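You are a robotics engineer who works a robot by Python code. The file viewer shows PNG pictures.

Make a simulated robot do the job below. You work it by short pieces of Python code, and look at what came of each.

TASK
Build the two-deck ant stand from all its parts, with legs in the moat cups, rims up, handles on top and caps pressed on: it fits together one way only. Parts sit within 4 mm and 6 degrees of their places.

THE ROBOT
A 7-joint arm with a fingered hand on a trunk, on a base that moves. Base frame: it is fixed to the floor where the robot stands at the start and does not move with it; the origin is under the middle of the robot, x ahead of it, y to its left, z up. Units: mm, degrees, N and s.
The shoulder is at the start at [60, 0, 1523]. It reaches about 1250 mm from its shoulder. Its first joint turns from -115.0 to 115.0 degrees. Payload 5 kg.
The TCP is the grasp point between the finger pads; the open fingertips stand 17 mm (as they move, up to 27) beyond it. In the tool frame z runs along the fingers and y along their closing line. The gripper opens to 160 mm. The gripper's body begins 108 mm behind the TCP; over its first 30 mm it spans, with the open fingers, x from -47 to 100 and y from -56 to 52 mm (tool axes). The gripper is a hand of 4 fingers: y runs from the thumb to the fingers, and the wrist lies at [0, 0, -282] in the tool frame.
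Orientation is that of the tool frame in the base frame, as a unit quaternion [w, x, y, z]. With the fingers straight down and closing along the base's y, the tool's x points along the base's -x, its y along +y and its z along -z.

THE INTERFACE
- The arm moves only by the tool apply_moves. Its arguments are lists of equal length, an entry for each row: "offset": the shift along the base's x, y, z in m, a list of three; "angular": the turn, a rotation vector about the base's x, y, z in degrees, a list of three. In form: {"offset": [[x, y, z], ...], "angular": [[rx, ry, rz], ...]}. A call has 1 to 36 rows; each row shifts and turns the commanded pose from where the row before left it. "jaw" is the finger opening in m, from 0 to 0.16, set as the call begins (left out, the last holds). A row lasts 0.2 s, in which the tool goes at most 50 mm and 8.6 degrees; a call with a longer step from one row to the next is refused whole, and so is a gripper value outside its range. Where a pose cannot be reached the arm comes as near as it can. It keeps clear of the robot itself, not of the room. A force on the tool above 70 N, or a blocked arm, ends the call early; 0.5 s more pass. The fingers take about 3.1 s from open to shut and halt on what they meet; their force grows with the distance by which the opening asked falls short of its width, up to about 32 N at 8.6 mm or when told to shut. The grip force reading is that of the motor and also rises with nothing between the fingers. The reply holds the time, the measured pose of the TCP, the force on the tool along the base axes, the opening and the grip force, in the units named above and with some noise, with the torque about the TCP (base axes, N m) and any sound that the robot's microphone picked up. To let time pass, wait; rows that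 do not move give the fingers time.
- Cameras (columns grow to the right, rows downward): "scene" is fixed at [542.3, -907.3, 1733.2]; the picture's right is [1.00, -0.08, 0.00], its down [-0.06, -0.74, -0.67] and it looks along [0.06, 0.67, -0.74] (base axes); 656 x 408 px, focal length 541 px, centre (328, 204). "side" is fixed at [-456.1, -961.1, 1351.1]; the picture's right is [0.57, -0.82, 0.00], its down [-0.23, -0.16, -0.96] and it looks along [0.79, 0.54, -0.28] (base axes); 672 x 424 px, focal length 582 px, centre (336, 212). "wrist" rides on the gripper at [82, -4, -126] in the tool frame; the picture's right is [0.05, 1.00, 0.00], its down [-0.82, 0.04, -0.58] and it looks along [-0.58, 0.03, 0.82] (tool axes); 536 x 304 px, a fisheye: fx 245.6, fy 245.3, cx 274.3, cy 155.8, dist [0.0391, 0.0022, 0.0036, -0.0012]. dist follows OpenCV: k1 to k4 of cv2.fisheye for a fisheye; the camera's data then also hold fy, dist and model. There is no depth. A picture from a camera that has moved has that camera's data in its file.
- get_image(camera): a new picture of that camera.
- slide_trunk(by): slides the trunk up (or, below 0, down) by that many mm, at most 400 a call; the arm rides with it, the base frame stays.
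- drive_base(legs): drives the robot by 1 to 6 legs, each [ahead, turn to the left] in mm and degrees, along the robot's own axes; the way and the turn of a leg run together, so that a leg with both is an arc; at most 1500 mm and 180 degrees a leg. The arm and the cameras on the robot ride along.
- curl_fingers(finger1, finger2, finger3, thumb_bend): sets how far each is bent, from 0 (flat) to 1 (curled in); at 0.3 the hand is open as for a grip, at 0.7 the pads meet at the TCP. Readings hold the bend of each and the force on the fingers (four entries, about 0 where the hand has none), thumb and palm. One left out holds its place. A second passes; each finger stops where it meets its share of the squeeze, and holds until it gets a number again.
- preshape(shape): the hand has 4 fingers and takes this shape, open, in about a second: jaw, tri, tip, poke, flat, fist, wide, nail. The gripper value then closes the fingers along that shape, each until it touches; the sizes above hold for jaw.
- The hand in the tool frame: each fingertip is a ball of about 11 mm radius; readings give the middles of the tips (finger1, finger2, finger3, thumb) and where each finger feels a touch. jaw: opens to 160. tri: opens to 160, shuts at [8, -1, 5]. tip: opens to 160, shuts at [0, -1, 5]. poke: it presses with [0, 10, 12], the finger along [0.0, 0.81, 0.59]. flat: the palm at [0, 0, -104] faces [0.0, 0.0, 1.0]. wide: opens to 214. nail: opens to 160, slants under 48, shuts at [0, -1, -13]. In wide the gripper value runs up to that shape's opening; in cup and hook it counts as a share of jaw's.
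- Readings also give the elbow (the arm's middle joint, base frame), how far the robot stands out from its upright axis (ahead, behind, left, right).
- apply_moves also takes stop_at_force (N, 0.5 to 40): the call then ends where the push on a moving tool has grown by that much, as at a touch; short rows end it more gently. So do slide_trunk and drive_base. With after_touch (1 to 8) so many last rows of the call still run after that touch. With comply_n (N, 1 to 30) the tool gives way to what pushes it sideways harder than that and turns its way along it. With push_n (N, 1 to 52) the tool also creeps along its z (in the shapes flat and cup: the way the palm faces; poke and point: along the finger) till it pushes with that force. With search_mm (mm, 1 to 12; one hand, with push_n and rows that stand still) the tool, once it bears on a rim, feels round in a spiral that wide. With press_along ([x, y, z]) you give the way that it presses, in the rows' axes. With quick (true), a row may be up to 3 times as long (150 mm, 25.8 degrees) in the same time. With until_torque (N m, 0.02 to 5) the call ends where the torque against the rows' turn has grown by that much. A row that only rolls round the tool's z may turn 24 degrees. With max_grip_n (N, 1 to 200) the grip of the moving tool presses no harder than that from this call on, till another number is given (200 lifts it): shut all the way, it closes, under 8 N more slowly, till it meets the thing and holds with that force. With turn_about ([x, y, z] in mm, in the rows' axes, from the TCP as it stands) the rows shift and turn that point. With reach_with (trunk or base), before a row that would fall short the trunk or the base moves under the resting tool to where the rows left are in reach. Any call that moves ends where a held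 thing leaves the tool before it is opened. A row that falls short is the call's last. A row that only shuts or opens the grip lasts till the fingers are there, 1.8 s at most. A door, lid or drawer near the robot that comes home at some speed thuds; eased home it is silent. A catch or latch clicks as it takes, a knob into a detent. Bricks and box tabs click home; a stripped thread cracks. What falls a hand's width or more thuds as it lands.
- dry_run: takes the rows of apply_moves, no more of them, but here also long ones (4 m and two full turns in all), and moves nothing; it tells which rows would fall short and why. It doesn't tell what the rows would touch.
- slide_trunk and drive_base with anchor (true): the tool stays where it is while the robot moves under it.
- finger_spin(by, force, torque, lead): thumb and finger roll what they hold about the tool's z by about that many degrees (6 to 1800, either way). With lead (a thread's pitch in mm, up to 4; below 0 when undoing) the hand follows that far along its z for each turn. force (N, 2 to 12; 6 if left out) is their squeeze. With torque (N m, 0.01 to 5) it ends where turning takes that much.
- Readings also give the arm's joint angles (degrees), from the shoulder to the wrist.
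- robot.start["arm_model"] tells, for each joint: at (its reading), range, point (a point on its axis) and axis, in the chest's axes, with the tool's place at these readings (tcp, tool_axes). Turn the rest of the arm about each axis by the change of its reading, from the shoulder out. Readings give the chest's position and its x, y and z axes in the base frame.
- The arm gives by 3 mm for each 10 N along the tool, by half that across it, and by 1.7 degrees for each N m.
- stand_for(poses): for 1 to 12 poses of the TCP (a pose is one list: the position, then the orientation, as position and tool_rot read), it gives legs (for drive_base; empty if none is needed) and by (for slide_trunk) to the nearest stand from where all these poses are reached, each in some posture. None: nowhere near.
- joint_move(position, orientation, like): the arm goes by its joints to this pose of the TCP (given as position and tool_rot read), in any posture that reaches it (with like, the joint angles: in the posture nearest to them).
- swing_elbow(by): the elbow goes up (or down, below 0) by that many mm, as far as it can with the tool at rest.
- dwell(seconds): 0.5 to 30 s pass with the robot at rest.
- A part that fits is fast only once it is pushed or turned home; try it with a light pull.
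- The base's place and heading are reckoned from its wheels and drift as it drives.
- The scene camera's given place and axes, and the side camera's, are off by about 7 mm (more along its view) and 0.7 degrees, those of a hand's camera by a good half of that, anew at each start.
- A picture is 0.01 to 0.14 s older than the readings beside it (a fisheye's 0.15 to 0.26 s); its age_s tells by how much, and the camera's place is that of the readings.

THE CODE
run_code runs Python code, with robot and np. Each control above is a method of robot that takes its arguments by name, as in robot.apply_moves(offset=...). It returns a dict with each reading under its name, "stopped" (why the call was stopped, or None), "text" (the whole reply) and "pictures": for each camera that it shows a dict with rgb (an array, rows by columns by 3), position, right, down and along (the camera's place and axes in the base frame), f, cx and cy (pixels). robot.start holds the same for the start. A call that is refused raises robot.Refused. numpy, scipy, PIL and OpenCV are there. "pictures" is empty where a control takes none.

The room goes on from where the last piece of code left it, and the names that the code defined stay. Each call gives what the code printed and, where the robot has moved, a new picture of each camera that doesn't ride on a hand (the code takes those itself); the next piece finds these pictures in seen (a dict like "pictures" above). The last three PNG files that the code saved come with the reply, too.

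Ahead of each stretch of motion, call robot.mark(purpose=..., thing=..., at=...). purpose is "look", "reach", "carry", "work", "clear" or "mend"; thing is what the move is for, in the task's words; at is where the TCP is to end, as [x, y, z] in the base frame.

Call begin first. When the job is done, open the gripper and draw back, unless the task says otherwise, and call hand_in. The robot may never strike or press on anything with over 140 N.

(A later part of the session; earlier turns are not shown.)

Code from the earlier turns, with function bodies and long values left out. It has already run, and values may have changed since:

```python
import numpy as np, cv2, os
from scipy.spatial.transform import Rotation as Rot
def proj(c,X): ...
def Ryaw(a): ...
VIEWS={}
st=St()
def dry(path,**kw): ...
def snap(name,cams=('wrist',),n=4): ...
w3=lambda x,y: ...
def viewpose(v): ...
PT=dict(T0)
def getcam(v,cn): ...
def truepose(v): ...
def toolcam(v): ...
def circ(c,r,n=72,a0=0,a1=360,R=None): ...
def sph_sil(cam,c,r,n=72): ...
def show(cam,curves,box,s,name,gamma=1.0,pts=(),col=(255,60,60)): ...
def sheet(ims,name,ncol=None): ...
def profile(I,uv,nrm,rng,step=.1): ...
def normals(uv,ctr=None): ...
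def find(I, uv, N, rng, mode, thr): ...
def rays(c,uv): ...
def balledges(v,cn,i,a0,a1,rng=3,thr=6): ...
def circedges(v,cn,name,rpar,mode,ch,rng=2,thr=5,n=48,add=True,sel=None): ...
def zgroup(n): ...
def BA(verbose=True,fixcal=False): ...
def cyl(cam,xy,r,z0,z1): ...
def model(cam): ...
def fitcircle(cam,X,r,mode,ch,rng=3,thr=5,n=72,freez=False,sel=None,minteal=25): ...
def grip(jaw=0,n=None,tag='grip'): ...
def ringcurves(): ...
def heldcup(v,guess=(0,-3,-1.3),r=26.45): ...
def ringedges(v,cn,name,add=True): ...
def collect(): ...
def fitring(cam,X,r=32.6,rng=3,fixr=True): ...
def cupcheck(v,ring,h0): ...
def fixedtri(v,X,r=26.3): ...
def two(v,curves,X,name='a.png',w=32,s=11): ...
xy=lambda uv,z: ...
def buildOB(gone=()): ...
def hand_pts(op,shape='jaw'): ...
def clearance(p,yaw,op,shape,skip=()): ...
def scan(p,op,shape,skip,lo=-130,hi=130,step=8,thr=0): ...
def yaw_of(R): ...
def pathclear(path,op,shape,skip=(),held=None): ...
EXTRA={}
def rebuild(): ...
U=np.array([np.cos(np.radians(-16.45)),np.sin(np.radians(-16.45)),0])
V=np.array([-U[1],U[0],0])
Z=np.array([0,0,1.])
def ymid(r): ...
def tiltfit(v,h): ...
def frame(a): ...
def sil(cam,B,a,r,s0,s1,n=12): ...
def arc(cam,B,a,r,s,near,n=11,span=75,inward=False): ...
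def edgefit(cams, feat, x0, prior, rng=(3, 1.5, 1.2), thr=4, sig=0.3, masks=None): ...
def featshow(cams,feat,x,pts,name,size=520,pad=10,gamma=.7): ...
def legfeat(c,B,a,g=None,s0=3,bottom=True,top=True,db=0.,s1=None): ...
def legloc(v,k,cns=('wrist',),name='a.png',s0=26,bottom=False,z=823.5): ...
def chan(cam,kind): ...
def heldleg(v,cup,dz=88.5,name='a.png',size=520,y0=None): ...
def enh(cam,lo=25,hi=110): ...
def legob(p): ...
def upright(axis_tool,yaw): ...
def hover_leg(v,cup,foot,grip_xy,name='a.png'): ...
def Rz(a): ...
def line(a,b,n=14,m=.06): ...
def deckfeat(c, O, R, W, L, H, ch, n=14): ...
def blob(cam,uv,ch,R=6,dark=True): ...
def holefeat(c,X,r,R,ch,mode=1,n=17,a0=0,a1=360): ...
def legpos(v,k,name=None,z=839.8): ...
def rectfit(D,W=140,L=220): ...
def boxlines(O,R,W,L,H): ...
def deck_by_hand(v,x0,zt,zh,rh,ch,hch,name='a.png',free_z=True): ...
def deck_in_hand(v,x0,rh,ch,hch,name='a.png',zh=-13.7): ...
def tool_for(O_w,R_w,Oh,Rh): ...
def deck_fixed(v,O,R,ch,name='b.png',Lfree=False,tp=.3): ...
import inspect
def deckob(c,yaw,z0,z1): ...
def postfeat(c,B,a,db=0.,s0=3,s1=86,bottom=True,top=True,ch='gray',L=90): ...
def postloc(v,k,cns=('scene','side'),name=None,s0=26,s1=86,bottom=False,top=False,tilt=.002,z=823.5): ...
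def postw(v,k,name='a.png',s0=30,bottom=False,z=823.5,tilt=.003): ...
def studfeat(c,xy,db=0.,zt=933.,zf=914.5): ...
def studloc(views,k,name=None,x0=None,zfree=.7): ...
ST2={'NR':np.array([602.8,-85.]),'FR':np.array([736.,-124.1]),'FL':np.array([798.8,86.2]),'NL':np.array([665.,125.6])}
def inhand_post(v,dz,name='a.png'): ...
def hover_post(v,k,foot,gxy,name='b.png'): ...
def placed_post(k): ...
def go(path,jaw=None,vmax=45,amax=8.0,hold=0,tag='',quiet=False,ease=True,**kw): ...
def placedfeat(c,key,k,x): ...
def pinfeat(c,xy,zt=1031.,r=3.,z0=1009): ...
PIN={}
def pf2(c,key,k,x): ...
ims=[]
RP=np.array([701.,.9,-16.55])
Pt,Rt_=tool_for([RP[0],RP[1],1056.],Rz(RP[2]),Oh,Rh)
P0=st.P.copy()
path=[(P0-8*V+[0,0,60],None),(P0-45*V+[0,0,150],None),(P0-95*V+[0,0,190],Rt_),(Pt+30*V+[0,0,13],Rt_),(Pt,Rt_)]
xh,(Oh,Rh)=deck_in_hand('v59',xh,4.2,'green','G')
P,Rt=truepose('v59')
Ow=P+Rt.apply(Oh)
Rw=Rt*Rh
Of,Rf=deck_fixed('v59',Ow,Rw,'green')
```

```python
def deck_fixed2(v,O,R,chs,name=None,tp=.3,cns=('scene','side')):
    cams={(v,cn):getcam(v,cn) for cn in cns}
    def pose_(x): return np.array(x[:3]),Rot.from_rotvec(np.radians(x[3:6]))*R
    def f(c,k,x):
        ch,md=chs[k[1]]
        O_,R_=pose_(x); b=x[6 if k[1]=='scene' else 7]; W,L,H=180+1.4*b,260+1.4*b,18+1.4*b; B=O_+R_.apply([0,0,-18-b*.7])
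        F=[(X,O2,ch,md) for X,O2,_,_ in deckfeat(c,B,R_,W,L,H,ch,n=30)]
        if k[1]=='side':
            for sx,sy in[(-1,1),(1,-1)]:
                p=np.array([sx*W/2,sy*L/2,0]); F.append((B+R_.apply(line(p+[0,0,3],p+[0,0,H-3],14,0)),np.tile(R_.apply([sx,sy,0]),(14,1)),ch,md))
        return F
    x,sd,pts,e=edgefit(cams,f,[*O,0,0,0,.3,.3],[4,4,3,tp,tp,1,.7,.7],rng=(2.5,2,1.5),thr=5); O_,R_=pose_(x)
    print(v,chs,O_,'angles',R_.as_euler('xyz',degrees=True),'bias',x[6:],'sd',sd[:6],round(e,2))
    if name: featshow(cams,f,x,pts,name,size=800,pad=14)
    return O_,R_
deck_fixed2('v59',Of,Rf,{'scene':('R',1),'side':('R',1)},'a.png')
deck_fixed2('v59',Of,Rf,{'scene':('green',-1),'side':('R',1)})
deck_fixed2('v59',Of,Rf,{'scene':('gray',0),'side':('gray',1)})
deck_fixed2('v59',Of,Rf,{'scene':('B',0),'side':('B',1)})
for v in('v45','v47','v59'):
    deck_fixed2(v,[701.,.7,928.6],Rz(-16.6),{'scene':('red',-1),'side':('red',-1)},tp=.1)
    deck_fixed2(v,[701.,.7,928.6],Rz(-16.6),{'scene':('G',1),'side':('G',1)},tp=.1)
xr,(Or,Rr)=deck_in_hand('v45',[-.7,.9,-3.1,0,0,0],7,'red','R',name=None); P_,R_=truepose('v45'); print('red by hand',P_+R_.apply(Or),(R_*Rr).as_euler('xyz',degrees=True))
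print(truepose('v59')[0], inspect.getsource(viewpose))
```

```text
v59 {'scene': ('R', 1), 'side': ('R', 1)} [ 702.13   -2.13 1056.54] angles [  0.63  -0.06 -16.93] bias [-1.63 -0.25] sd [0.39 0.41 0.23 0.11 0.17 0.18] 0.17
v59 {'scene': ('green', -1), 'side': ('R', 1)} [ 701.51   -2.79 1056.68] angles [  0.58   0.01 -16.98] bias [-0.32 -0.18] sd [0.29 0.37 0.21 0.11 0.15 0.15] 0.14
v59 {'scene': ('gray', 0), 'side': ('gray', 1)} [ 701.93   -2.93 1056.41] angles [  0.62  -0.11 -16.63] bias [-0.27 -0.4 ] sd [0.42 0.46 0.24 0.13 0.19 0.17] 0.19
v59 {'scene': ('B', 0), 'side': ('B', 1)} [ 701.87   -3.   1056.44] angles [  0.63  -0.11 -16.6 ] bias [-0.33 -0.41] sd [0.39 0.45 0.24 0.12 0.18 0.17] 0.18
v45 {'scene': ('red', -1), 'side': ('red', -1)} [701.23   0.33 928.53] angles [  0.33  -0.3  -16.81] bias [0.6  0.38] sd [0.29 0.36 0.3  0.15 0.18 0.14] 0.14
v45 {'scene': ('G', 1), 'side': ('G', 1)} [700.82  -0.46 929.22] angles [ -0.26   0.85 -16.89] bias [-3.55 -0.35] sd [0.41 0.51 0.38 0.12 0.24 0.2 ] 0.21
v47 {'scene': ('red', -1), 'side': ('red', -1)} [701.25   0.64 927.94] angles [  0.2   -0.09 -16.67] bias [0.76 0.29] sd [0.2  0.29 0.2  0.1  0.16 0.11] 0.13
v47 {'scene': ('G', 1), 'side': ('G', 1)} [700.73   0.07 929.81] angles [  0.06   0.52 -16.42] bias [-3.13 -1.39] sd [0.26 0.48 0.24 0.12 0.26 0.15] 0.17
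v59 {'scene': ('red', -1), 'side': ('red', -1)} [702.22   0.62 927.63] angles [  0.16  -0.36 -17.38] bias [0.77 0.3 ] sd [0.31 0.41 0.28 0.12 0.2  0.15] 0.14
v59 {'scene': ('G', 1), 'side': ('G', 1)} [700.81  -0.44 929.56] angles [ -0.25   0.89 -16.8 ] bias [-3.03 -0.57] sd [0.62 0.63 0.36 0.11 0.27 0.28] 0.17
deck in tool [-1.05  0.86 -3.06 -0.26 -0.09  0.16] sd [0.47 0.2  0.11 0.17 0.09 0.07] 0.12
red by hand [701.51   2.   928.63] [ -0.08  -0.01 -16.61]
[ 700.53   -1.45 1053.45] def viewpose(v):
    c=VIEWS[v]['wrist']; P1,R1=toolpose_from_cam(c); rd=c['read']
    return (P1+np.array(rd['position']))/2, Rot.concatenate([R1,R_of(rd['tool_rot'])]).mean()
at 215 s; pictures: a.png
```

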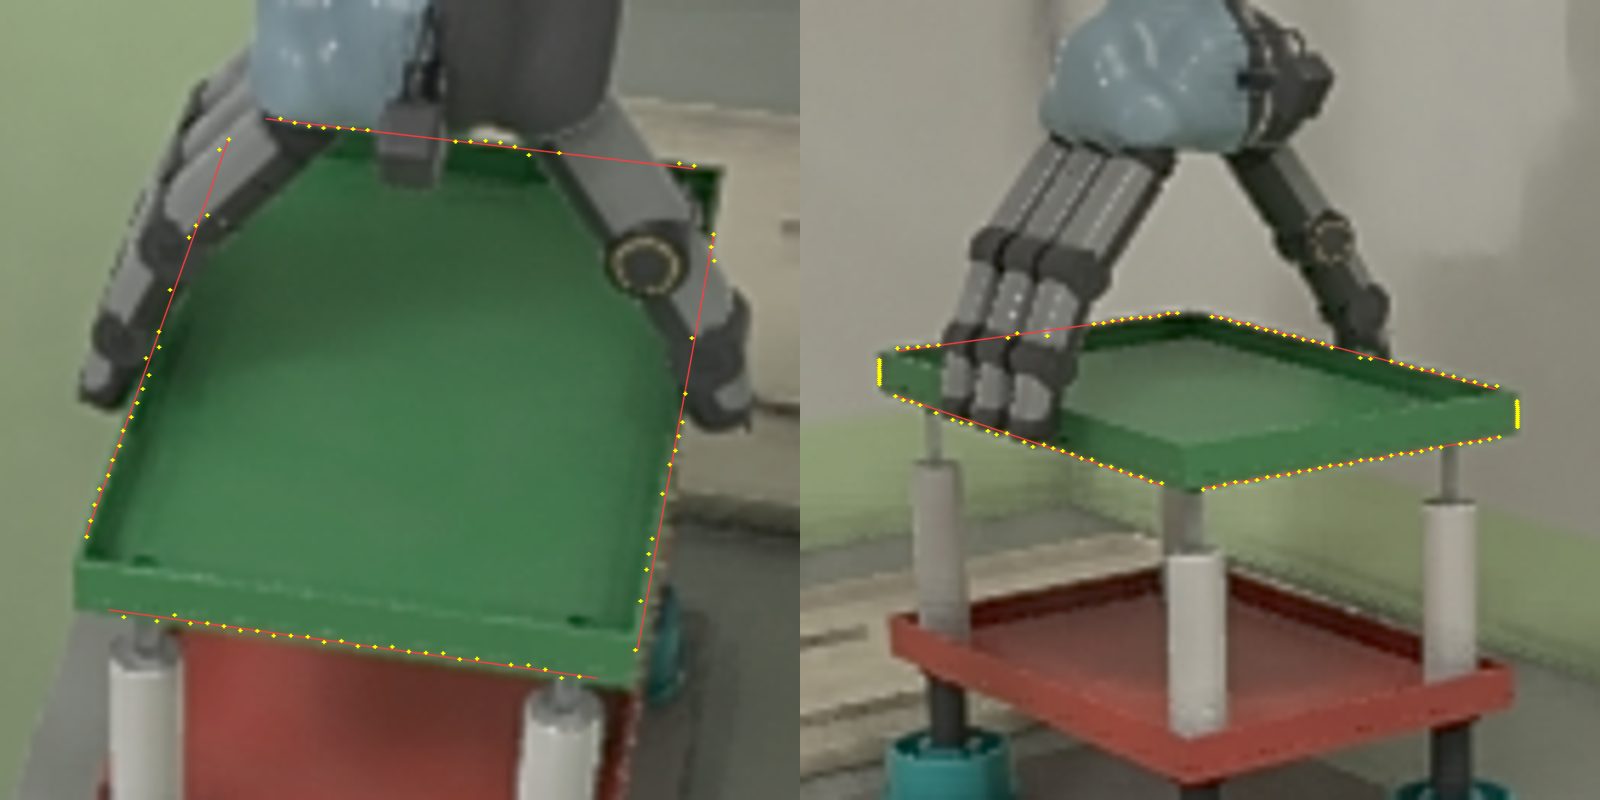

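```python
P0=st.P.copy(); R1=Rot.from_rotvec(np.radians(-.42*U+[0,0,.17]))*st.R
r=go([(P0+[-.3,3.0,-4.],R1)],vmax=3,ease=False,hold=2)
snap('v60',cams=('wrist','scene','side'))
xh,(Oh,Rh)=deck_in_hand('v60',xh,4.2,'green','G',name=None)
P,Rt=truepose('v60'); Ow=P+Rt.apply(Oh); Rw=Rt*Rh; print(P,'by hand',Ow,Rw.as_euler('xyz',degrees=True))
Of,Rf=deck_fixed('v60',Ow,Rw,'green')
deck_fixed2('v60',Of,Rf,{'scene':('green',-1),'side':('R',1)});deck_fixed2('v60',Of,Rf,{'scene':('gray',0),'side':('gray',1)})
```

```text
cmd [ 700.32    2.98 1049.1 ] stopped: None | time_s: 216.3 | position: [701.5, 0.6, 1050.1] | tool_rot: [-0.002, -0.598, 0.801, 0.0] | contact_force: [0.2, -0.5, -3.7] | moment: [0.03, -0.03, 0.01] | width: 180.5 | grasp_force: 24.7 | finger forces: [7.2, 6.7, 8.5, 0.1, 22.3, 0.1] | fingertips: [[30.0, 99.0, 0.8], [0.1, 99.0, 1.3], [-30.8, 98.8, 1.3], [-0.5, -100.2, -1.6]] | joint angles: [45.5, 59.8, 56.1, 124.2, 101.5, -47.3, 81.3]
  >> mean force: [0.23, -0.07, -2.89]
  >> touch: [[30.5, 89.7, -4.0], [-0.1, 89.5, -5.9], [-29.4, 89.0, -5.4], [-0.6, -90.6, -5.2]]
  >> joints allow a turn about the tool's z of: [140.0, -250.0]
deck in tool [-1.02 -0.1  -2.68 -0.19 -0.21 -0.07] sd [0.41 0.18 0.1  0.16 0.08 0.06] 0.16
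[ 701.29    0.63 1049.9 ] by hand [ 701.68    1.58 1052.57] [  0.08   0.31 -16.44]
deck by fixed [ 701.49    0.08 1052.67] angles [ -0.45   0.28 -16.74] bias,dL,dH [-0.16 -0.63 -0.    0.  ] sd [0.33 0.39 0.24 0.13 0.16 0.18 0.24 0.24 0.01 0.02] 0.06
v60 {'scene': ('green', -1), 'side': ('R', 1)} [ 701.4    -0.01 1052.94] angles [ -0.37   0.19 -16.71] bias [-0.16  0.14] sd [0.29 0.34 0.19 0.1  0.13 0.16] 0.13
v60 {'scene': ('gray', 0), 'side': ('gray', 1)} [ 701.65   -0.1  1052.85] angles [ -0.23   0.13 -16.38] bias [-0.18 -0.14] sd [0.37 0.37 0.21 0.1  0.15 0.17] 0.15
at 216 s; pictures: scene, side, b.png
```

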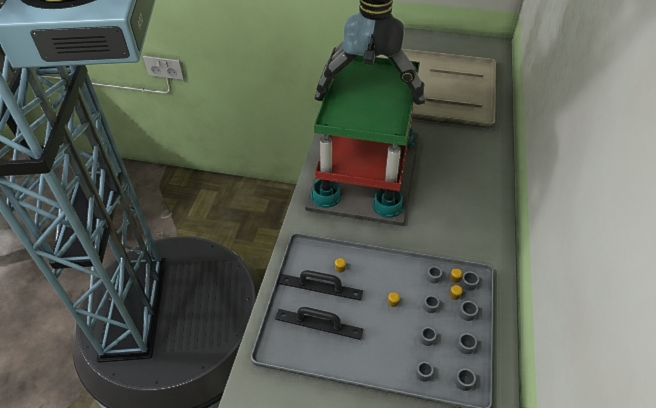

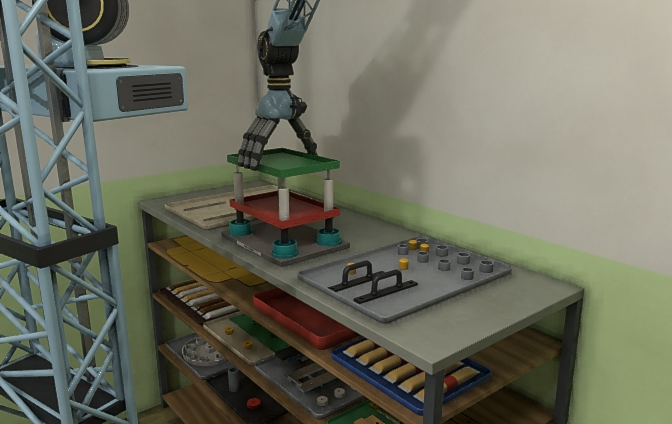

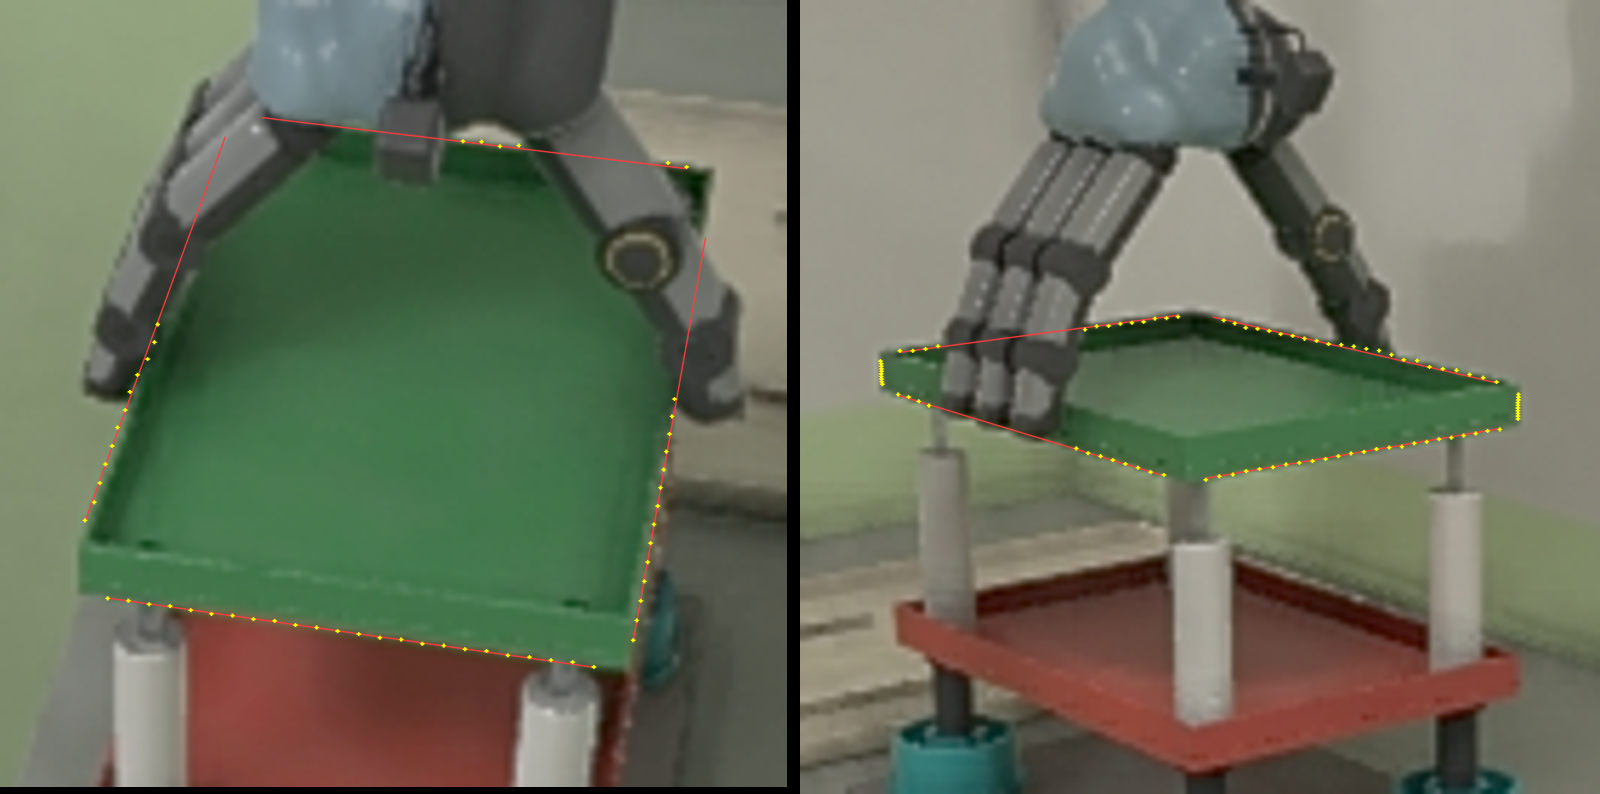

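```python
P0=st.P.copy()
r=go([(P0+[0,.2,-2],None),(P0+[0,.2,-8],None),(P0+[.2,-.3,-31.],None)],vmax=2.6,ease=False,stop_at_force=3.5)
snap('v61',cams=('wrist','scene','side'))
xh,(Oh,Rh)=deck_in_hand('v61',xh,4.2,'green','G')
P,Rt=truepose('v61'); Ow=P+Rt.apply(Oh); Rw=Rt*Rh; print(P,'by hand',Ow,Rw.as_euler('xyz',degrees=True))
Of,Rf=deck_fixed('v61',Ow,Rw,'green')
```

```text
cmd [ 700.5     2.71 1019.88] stopped: stopped in row 12: the force on the tool changed by as much as was asked; the commanded pose now lies on the row's line, as far along as the tool got | time_s: 219.5 | position: [699.2, 1.1, 1019.9] | tool_rot: [-0.001, -0.598, 0.801, 0.0] | contact_force: [-0.2, 0.0, -2.2] | moment: [0.07, -0.08, -0.02] | width: 181.0 | grasp_force: 25.4 | finger forces: [7.1, 6.5, 8.7, 0.0, 21.9, 0.0] | fingertips: [[30.0, 99.0, 0.8], [0.1, 99.0, 1.3], [-30.8, 98.8, 1.3], [-0.5, -100.2, -1.6]] | joint angles: [44.3, 62.3, 53.8, 123.6, 97.7, -46.2, 83.6]
  >> touch: [[29.5, 89.3, -4.5], [0.4, 89.2, -5.9], [-29.8, 88.8, -5.5], [0.8, -91.1, -5.1]]
  >> joints allow a turn about the tool's z of: [140.0, -250.0]
  >> stopped in row 12: the force on the tool changed by as much as was asked; the commanded pose now lies on the row's line, as far along as the tool got
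deck in tool [-0.37  0.15 -2.9   0.04 -0.08 -0.03] sd [0.49 0.23 0.12 0.18 0.09 0.07] 0.11
[ 699.65    1.21 1020.66] by hand [ 699.61    1.61 1023.56] [  0.     0.04 -16.43]
deck by fixed [ 701.23   -0.31 1023.39] angles [ -0.08   0.01 -16.89] bias,dL,dH [-0.48 -0.58 -0.    0.  ] sd [0.34 0.47 0.25 0.13 0.18 0.22 0.25 0.25 0.02 0.02] 0.14
at 219 s; pictures: scene, side, a.png, b.png
```

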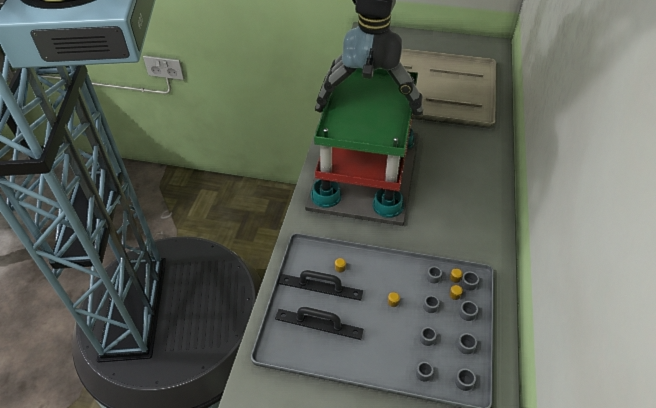

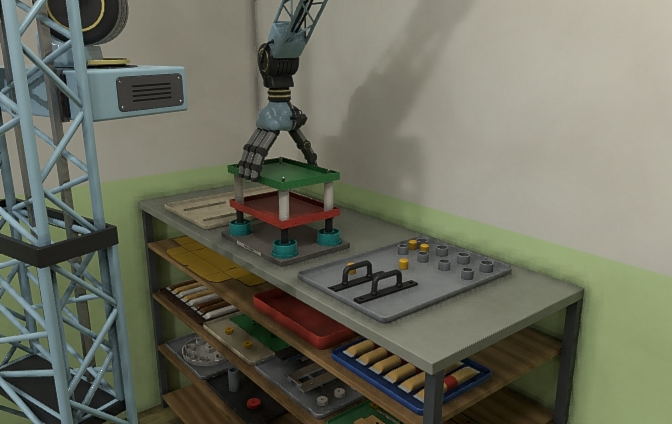

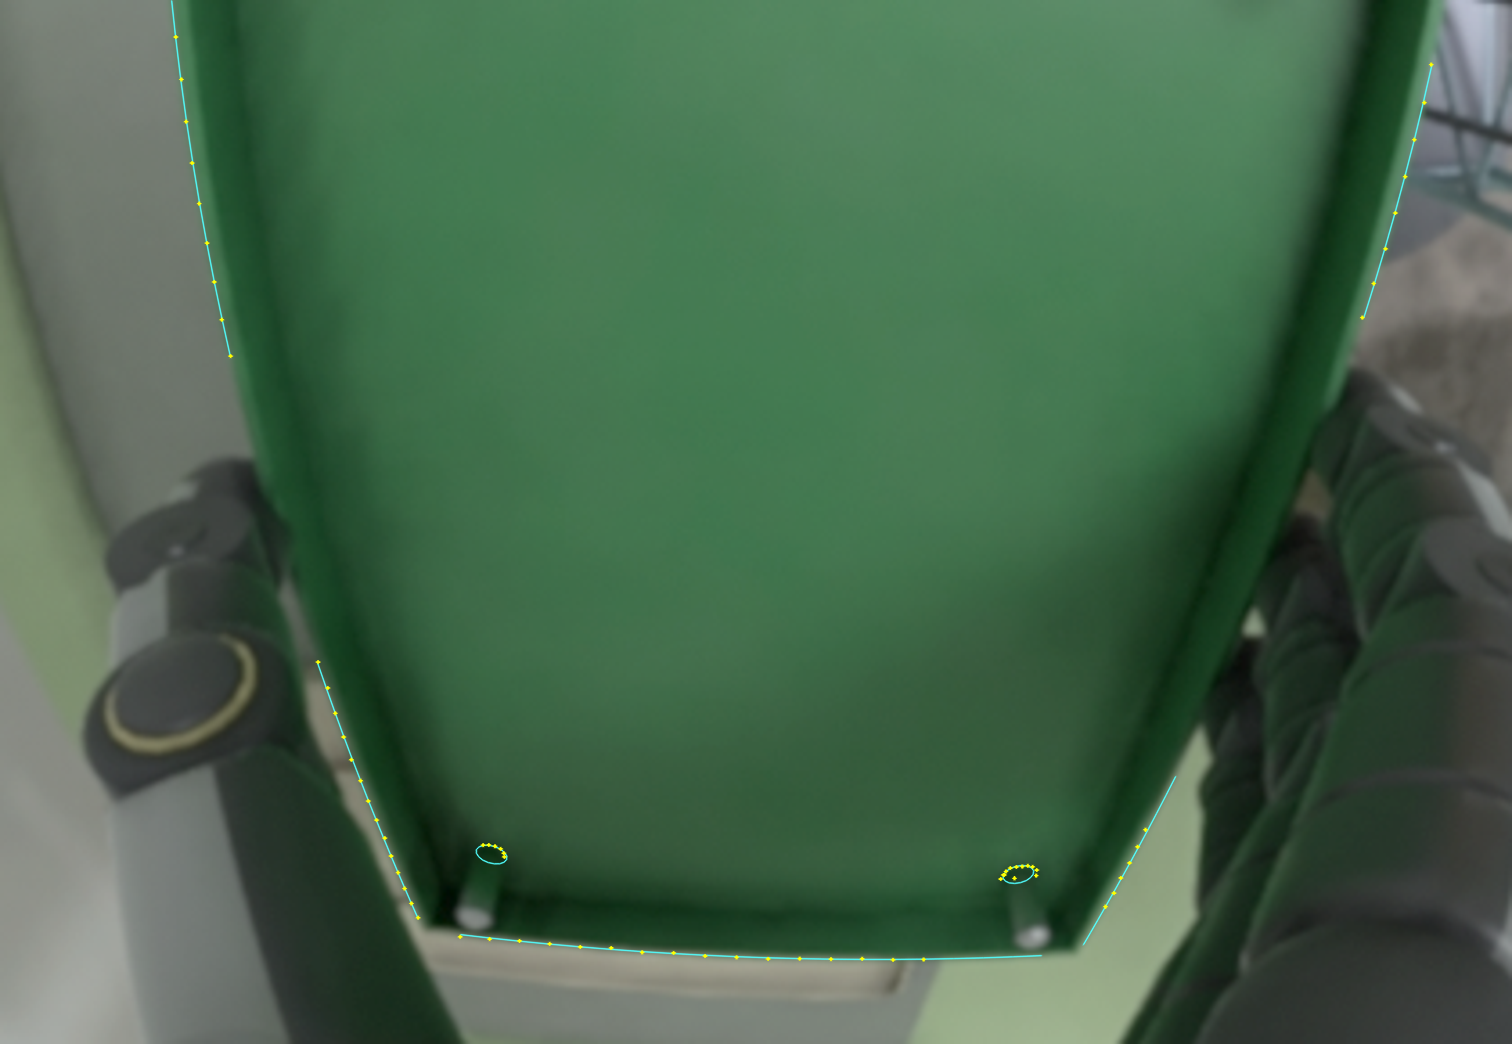

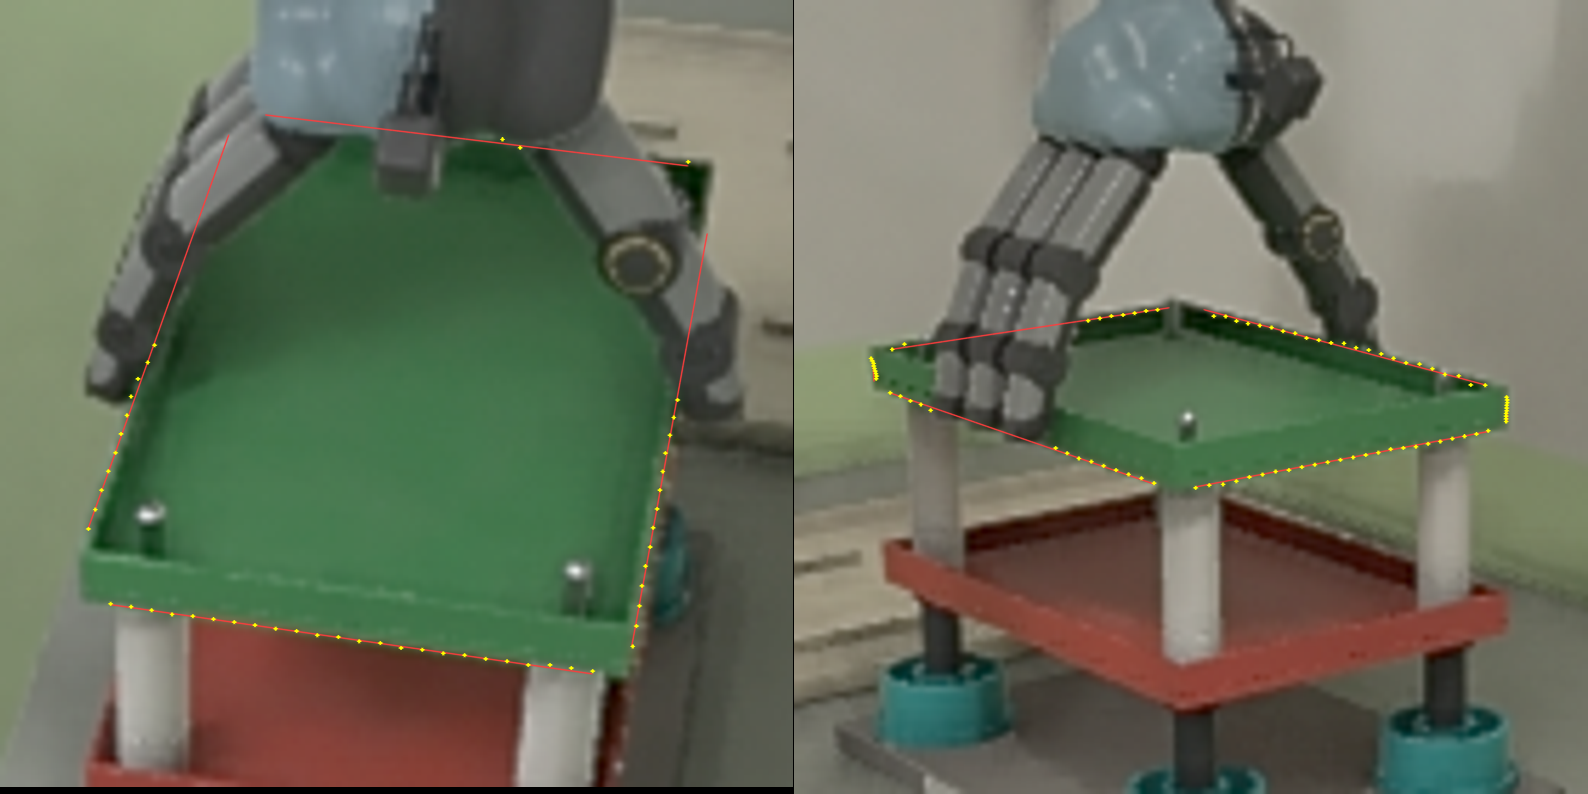

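```python
c=getcam('v61','scene'); a=show(c,[],(270,262,375,348),9,None,.55)
c=getcam('v61','side'); b=show(c,[],(320,245,425,315),9,None,.55)
sheet([a,b],'a.png')
# earlier hand pictures that show the handles
cand=[]
for v in VIEWS:
    if 'wrist' not in VIEWS[v]: continue
    try: c=getcam(v,'wrist')
    except Exception as e: continue
    for nm in('h1','h2'):
        X=np.array([PT[nm+'a'],PT[nm+'b'],(PT[nm+'a']+PT[nm+'b'])/2+[0,0,38]]); uv=proj(c,X); dd=np.linalg.norm(X[2]-c['position'])
        if (uv[:,0]>8).all() and (uv[:,0]<528).all() and (uv[:,1]>8).all() and (uv[:,1]<296).all() and dd<330: cand.append((v,nm,round(dd),uv.round(0).tolist()))
for q in cand: print(q)
```

```text
('v3', 'h1', 320, [[345.0, 167.0], [248.0, 182.0], [298.0, 193.0]])
('v3', 'h2', 271, [[330.0, 120.0], [220.0, 136.0], [274.0, 144.0]])
('v4', 'h1', 268, [[357.0, 213.0], [239.0, 229.0], [300.0, 250.0]])
('v4', 'h2', 208, [[343.0, 163.0], [202.0, 182.0], [269.0, 201.0]])
('v4b', 'h1', 268, [[357.0, 213.0], [239.0, 229.0], [300.0, 250.0]])
('v4b', 'h2', 208, [[343.0, 163.0], [202.0, 182.0], [269.0, 201.0]])
('v5', 'h1', 268, [[357.0, 212.0], [239.0, 228.0], [300.0, 249.0]])
('v5', 'h2', 207, [[343.0, 162.0], [202.0, 180.0], [269.0, 200.0]])
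('v6', 'h1', 270, [[420.0, 163.0], [313.0, 213.0], [376.0, 214.0]])
('v6', 'h2', 213, [[390.0, 116.0], [265.0, 177.0], [332.0, 172.0]])
('v7', 'h1', 244, [[439.0, 194.0], [316.0, 247.0], [388.0, 254.0]])
('v7', 'h2', 178, [[412.0, 145.0], [261.0, 212.0], [344.0, 216.0]])
('v8', 'h1', 243, [[443.0, 198.0], [319.0, 251.0], [392.0, 258.0]])
('v8', 'h2', 177, [[417.0, 149.0], [264.0, 215.0], [347.0, 221.0]])
('v12', 'h1', 181, [[244.0, 31.0], [147.0, 144.0], [170.0, 113.0]])
('v34', 'h1', 290, [[439.0, 86.0], [353.0, 154.0], [413.0, 136.0]])
('v34', 'h2', 237, [[404.0, 42.0], [303.0, 121.0], [369.0, 94.0]])
('v35', 'h1', 314, [[416.0, 76.0], [336.0, 139.0], [389.0, 120.0]])
('v35', 'h2', 267, [[379.0, 36.0], [289.0, 107.0], [345.0, 81.0]])
at 219 s; pictures: a.png
```

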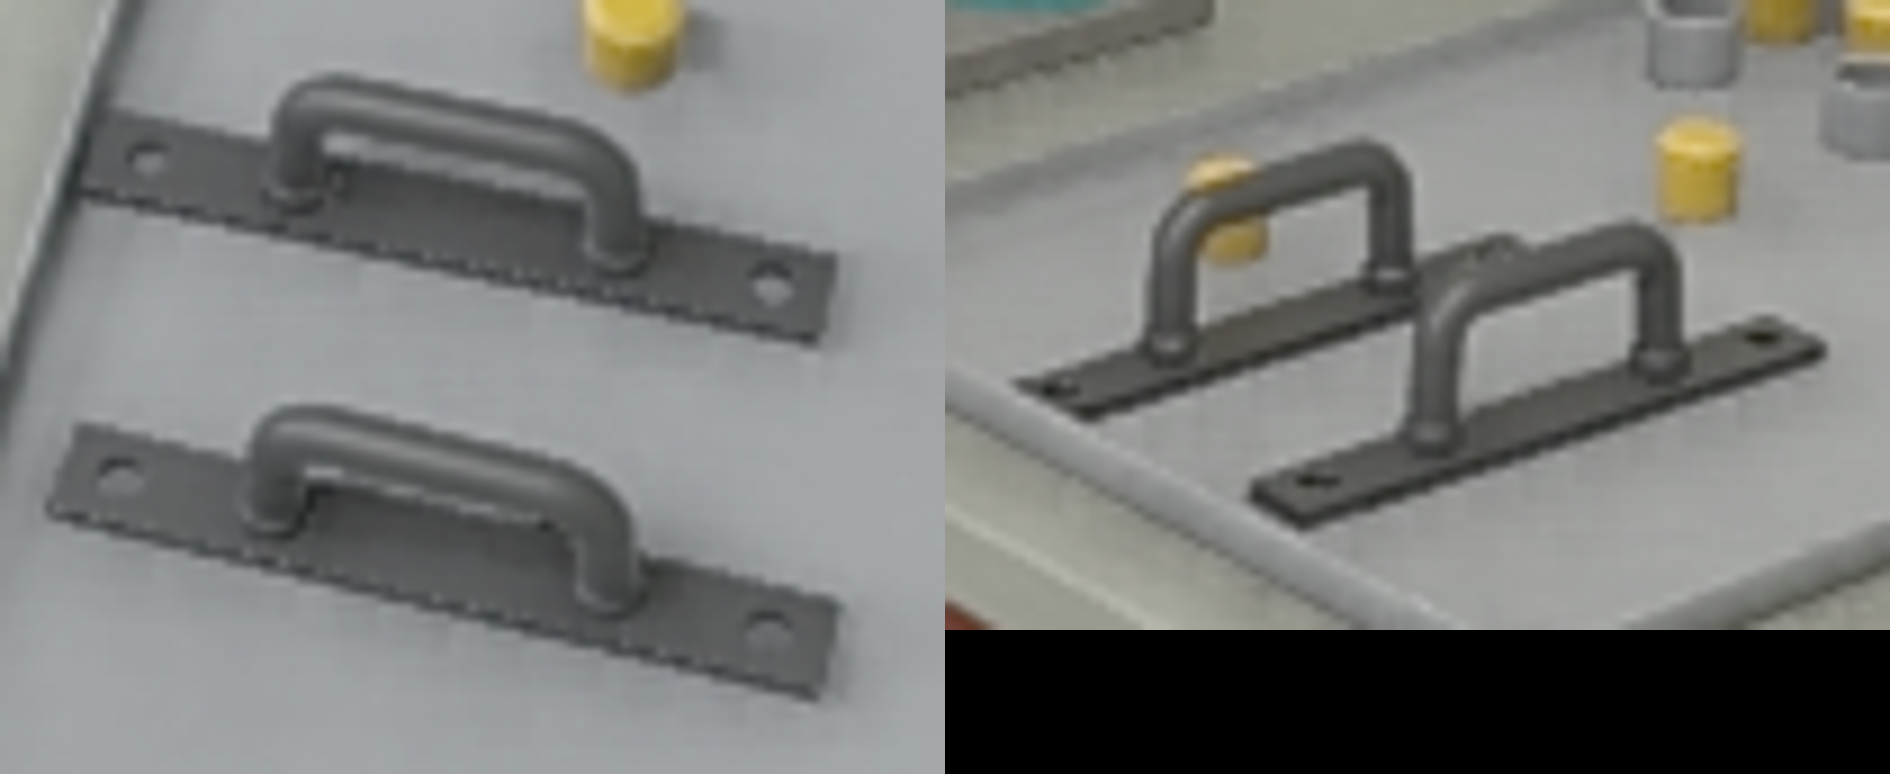

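```python
HG=dict(L=164.,W=24.,T=4.5,a=35.,H=40.,rb=13.,r=6.,rh=4.5)
def barline(g,n=9):
    a,H,rb=g['a'],g['H'],g['rb']; t=np.linspace(0,np.pi/2,7)
    segs=[np.c_[np.full(5,-a),np.zeros(5),np.linspace(g['T']+7,H-rb,5)],np.c_[-a+rb-rb*np.cos(t),0*t,H-rb+rb*np.sin(t)][1:-1],np.c_[np.linspace(-a+rb,a-rb,n),np.zeros(n),np.full(n,H)],np.c_[a-rb+rb*np.sin(t),0*t,H-rb+rb*np.cos(t)][1:-1],np.c_[np.full(5,a),np.zeros(5),np.linspace(H-rb,g['T']+7,5)]]
    return np.concatenate(segs)
def handfeat(c,O,R,g,db=0.,ch='gray',holes=-1,bar=True,hm=None):
    # O: middle of the plate's underside
    F=[(X,Oo,ch,1) for X,Oo,_,_ in deckfeat(c,O-R.apply([0,0,db*.7]),R,g['L']+1.4*db,g['W']+1.4*db,g['T']+1.4*db,ch,n=22)]
    F=[(X,Oo,ch,1) if i in(0,2) else (X[2:-2:3],Oo[2:-2:3],ch,1) for i,(X,Oo,_,_) in enumerate(F)]
    if holes is not None:
        for s in(1,-1):
            Xc=O+R.apply([s*70,0,g['T']]); d=R.inv().apply(c['position']-Xc); a0=np.degrees(np.arctan2(d[1],d[0]))
            F.append(holefeat(c,Xc,g['rh'],R,ch,holes,9,a0-75,a0+75))
    if bar:
        C=O+R.apply(barline(g)); Tn=np.gradient(C,axis=0); Tn/=np.linalg.norm(Tn,axis=1)[:,None]; D=c['position']-C; N=np.cross(Tn,D); N/=np.linalg.norm(N,axis=1)[:,None]
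        for s in(1,-1): F.append((C+s*N*(g['r']+db),s*N,ch,1))
    return F
def hpose0(nm):
    A,B=PT[nm+'a'][:2],PT[nm+'b'][:2]; return [*(A+B)/2,np.degrees(np.arctan2(*(B-A)[::-1]))]
keys=['L','W','T','a','H','rb','r','rh']
cams={k:getcam(*k) for k in[('v61','scene'),('v61','side'),('v4b','wrist'),('v7','wrist'),('v34','wrist')]}
def f(c,key,x):
    g=dict(zip(keys,x[3:11])); j=list(cams).index(key); dxy=x[11+2*j:13+2*j]
    return handfeat(c,np.array([x[0]+dxy[0],x[1]+dxy[1],823.5]),Rz(x[2]),g)
x,sd,pts,e=edgefit(cams,f,hpose0('h2')+[HG[k] for k in keys]+[0]*10,[3,3,2,6,3,1,4,4,4,1,1]+[.4]*4+[1]*6,rng=(5,3,2,1.3),thr=4)
print(x[:3],dict(zip(keys,x[3:11].round(2))),x[11:],sd[:11],e); featshow(cams,f,x,pts,'a.png',size=640,gamma=.55)
```

```text
[ 564.48 -398.83  -19.52] {'L': np.float64(165.64), 'W': np.float64(21.69), 'T': np.float64(4.62), 'a': np.float64(34.96), 'H': np.float64(41.3), 'rb': np.float64(13.02), 'r': np.float64(5.95), 'rh': np.float64(4.81)} [ 0.09  0.03 -0.07  0.14 -0.5  -1.46  0.02 -0.15  0.39 -0.44] [0.47 0.47 0.07 0.39 0.32 0.38 0.14 0.19 0.43 0.04 0.32] 0.1036922010028606
at 219 s; pictures: a.png
```

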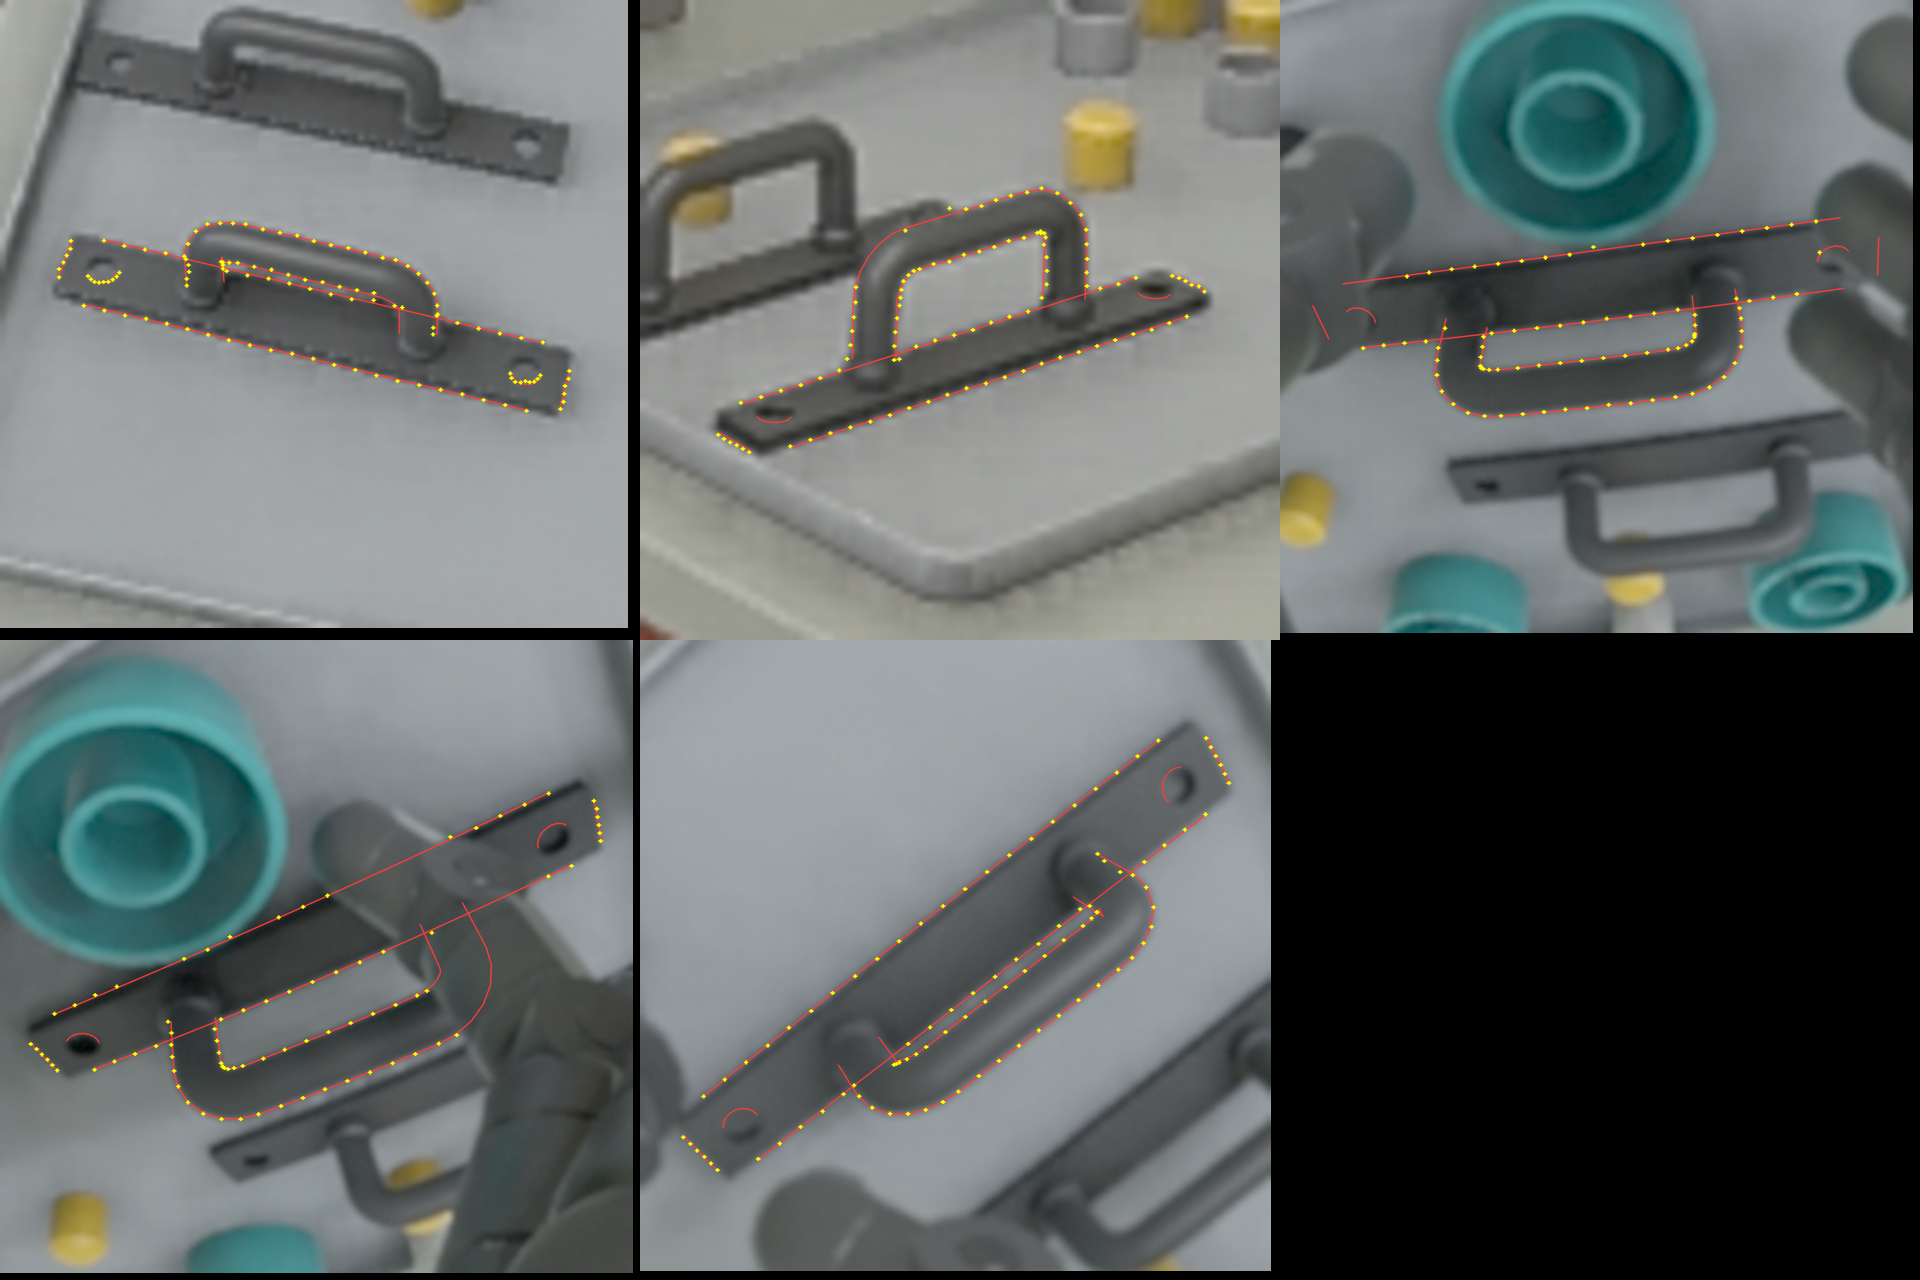

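```python
HG=dict(L=165.8,W=21.8,T=4.5,a=35.,H=41.3,rb=13.,r=6.,rh=4.6)
def hloc(views,x0,name=None,z=823.5):
    cams={k:getcam(*k) for k in views}
    f=lambda c,key,x:handfeat(c,np.array([x[0],x[1],z+x[4]]),Rz(x[2]),HG,x[3],holes=None)
    x,sd,pts,e=edgefit(cams,f,[*x0,0,0],[3,3,2,.3,.6],rng=(4,2,1.3),thr=4); print('handle',views,x,'sd',sd,round(e,2))
    if name: featshow(cams,f,x,pts,name,size=760,gamma=.55)
    return x[:3]
H1=hloc([('v61','scene'),('v61','side')],hpose0('h1'),'a.png'); H2=hloc([('v61','scene'),('v61','side')],hpose0('h2'))
EXTRA['deckg']=deckob((701.1,.5),-16.6,1005,1024); rebuild()
Rg=Ryaw(180+H1[2]); Pg=np.array([H1[0],H1[1],869.8]); P0=st.P.copy()
P1=P0+[-3,-10,55]
path=[(np.array([640,-160,1066]),Ryaw(112)),(Pg+[8,20,100],Ryaw(152)),(Pg+[0,0,60],Rg),(Pg+[0,0,32],Rg)]
sv=st.P; st.P=P1; print(pathclear(path,130,'jaw',skip=('h1','h2')),pathclear(path,40,'jaw')); st.P=sv
dry([(P1,None)]+path+[(Pg,Rg)])
for e_ in(1,-1):
    Pe=np.r_[RP[:2]+e_*110*V[:2],1056]; r_=robot.stand_for(poses=[[*Pe,*np.roll(Ryaw(163.4).as_quat(),1)]]); print(r_['text'][:200])
```

```text
handle [('v61', 'scene'), ('v61', 'side')] [ 573.56 -317.79  -18.16    0.03    0.28] sd [0.23 0.21 0.2  0.09 0.24] 0.1
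handle [('v61', 'scene'), ('v61', 'side')] [ 564.46 -398.75  -19.55   -0.      0.03] sd [0.21 0.19 0.19 0.09 0.22] 0.1
(9.8, 'deckg', array([ 631., -180., 1052.])) (22.4, 'POSTNR', array([ 656., -118., 1068.]))
16 rows: every row is in reach
fingertips at the last pose, as now bent (base frame): [[571.0, -423.0, 869.0], [542.0, -414.0, 869.0], [514.0, -404.0, 870.0], [605.0, -224.0, 872.0]]
legs: []
by: 0.0
legs: []
by: 0.0
at 219 s; pictures: scene, side, a.png
```

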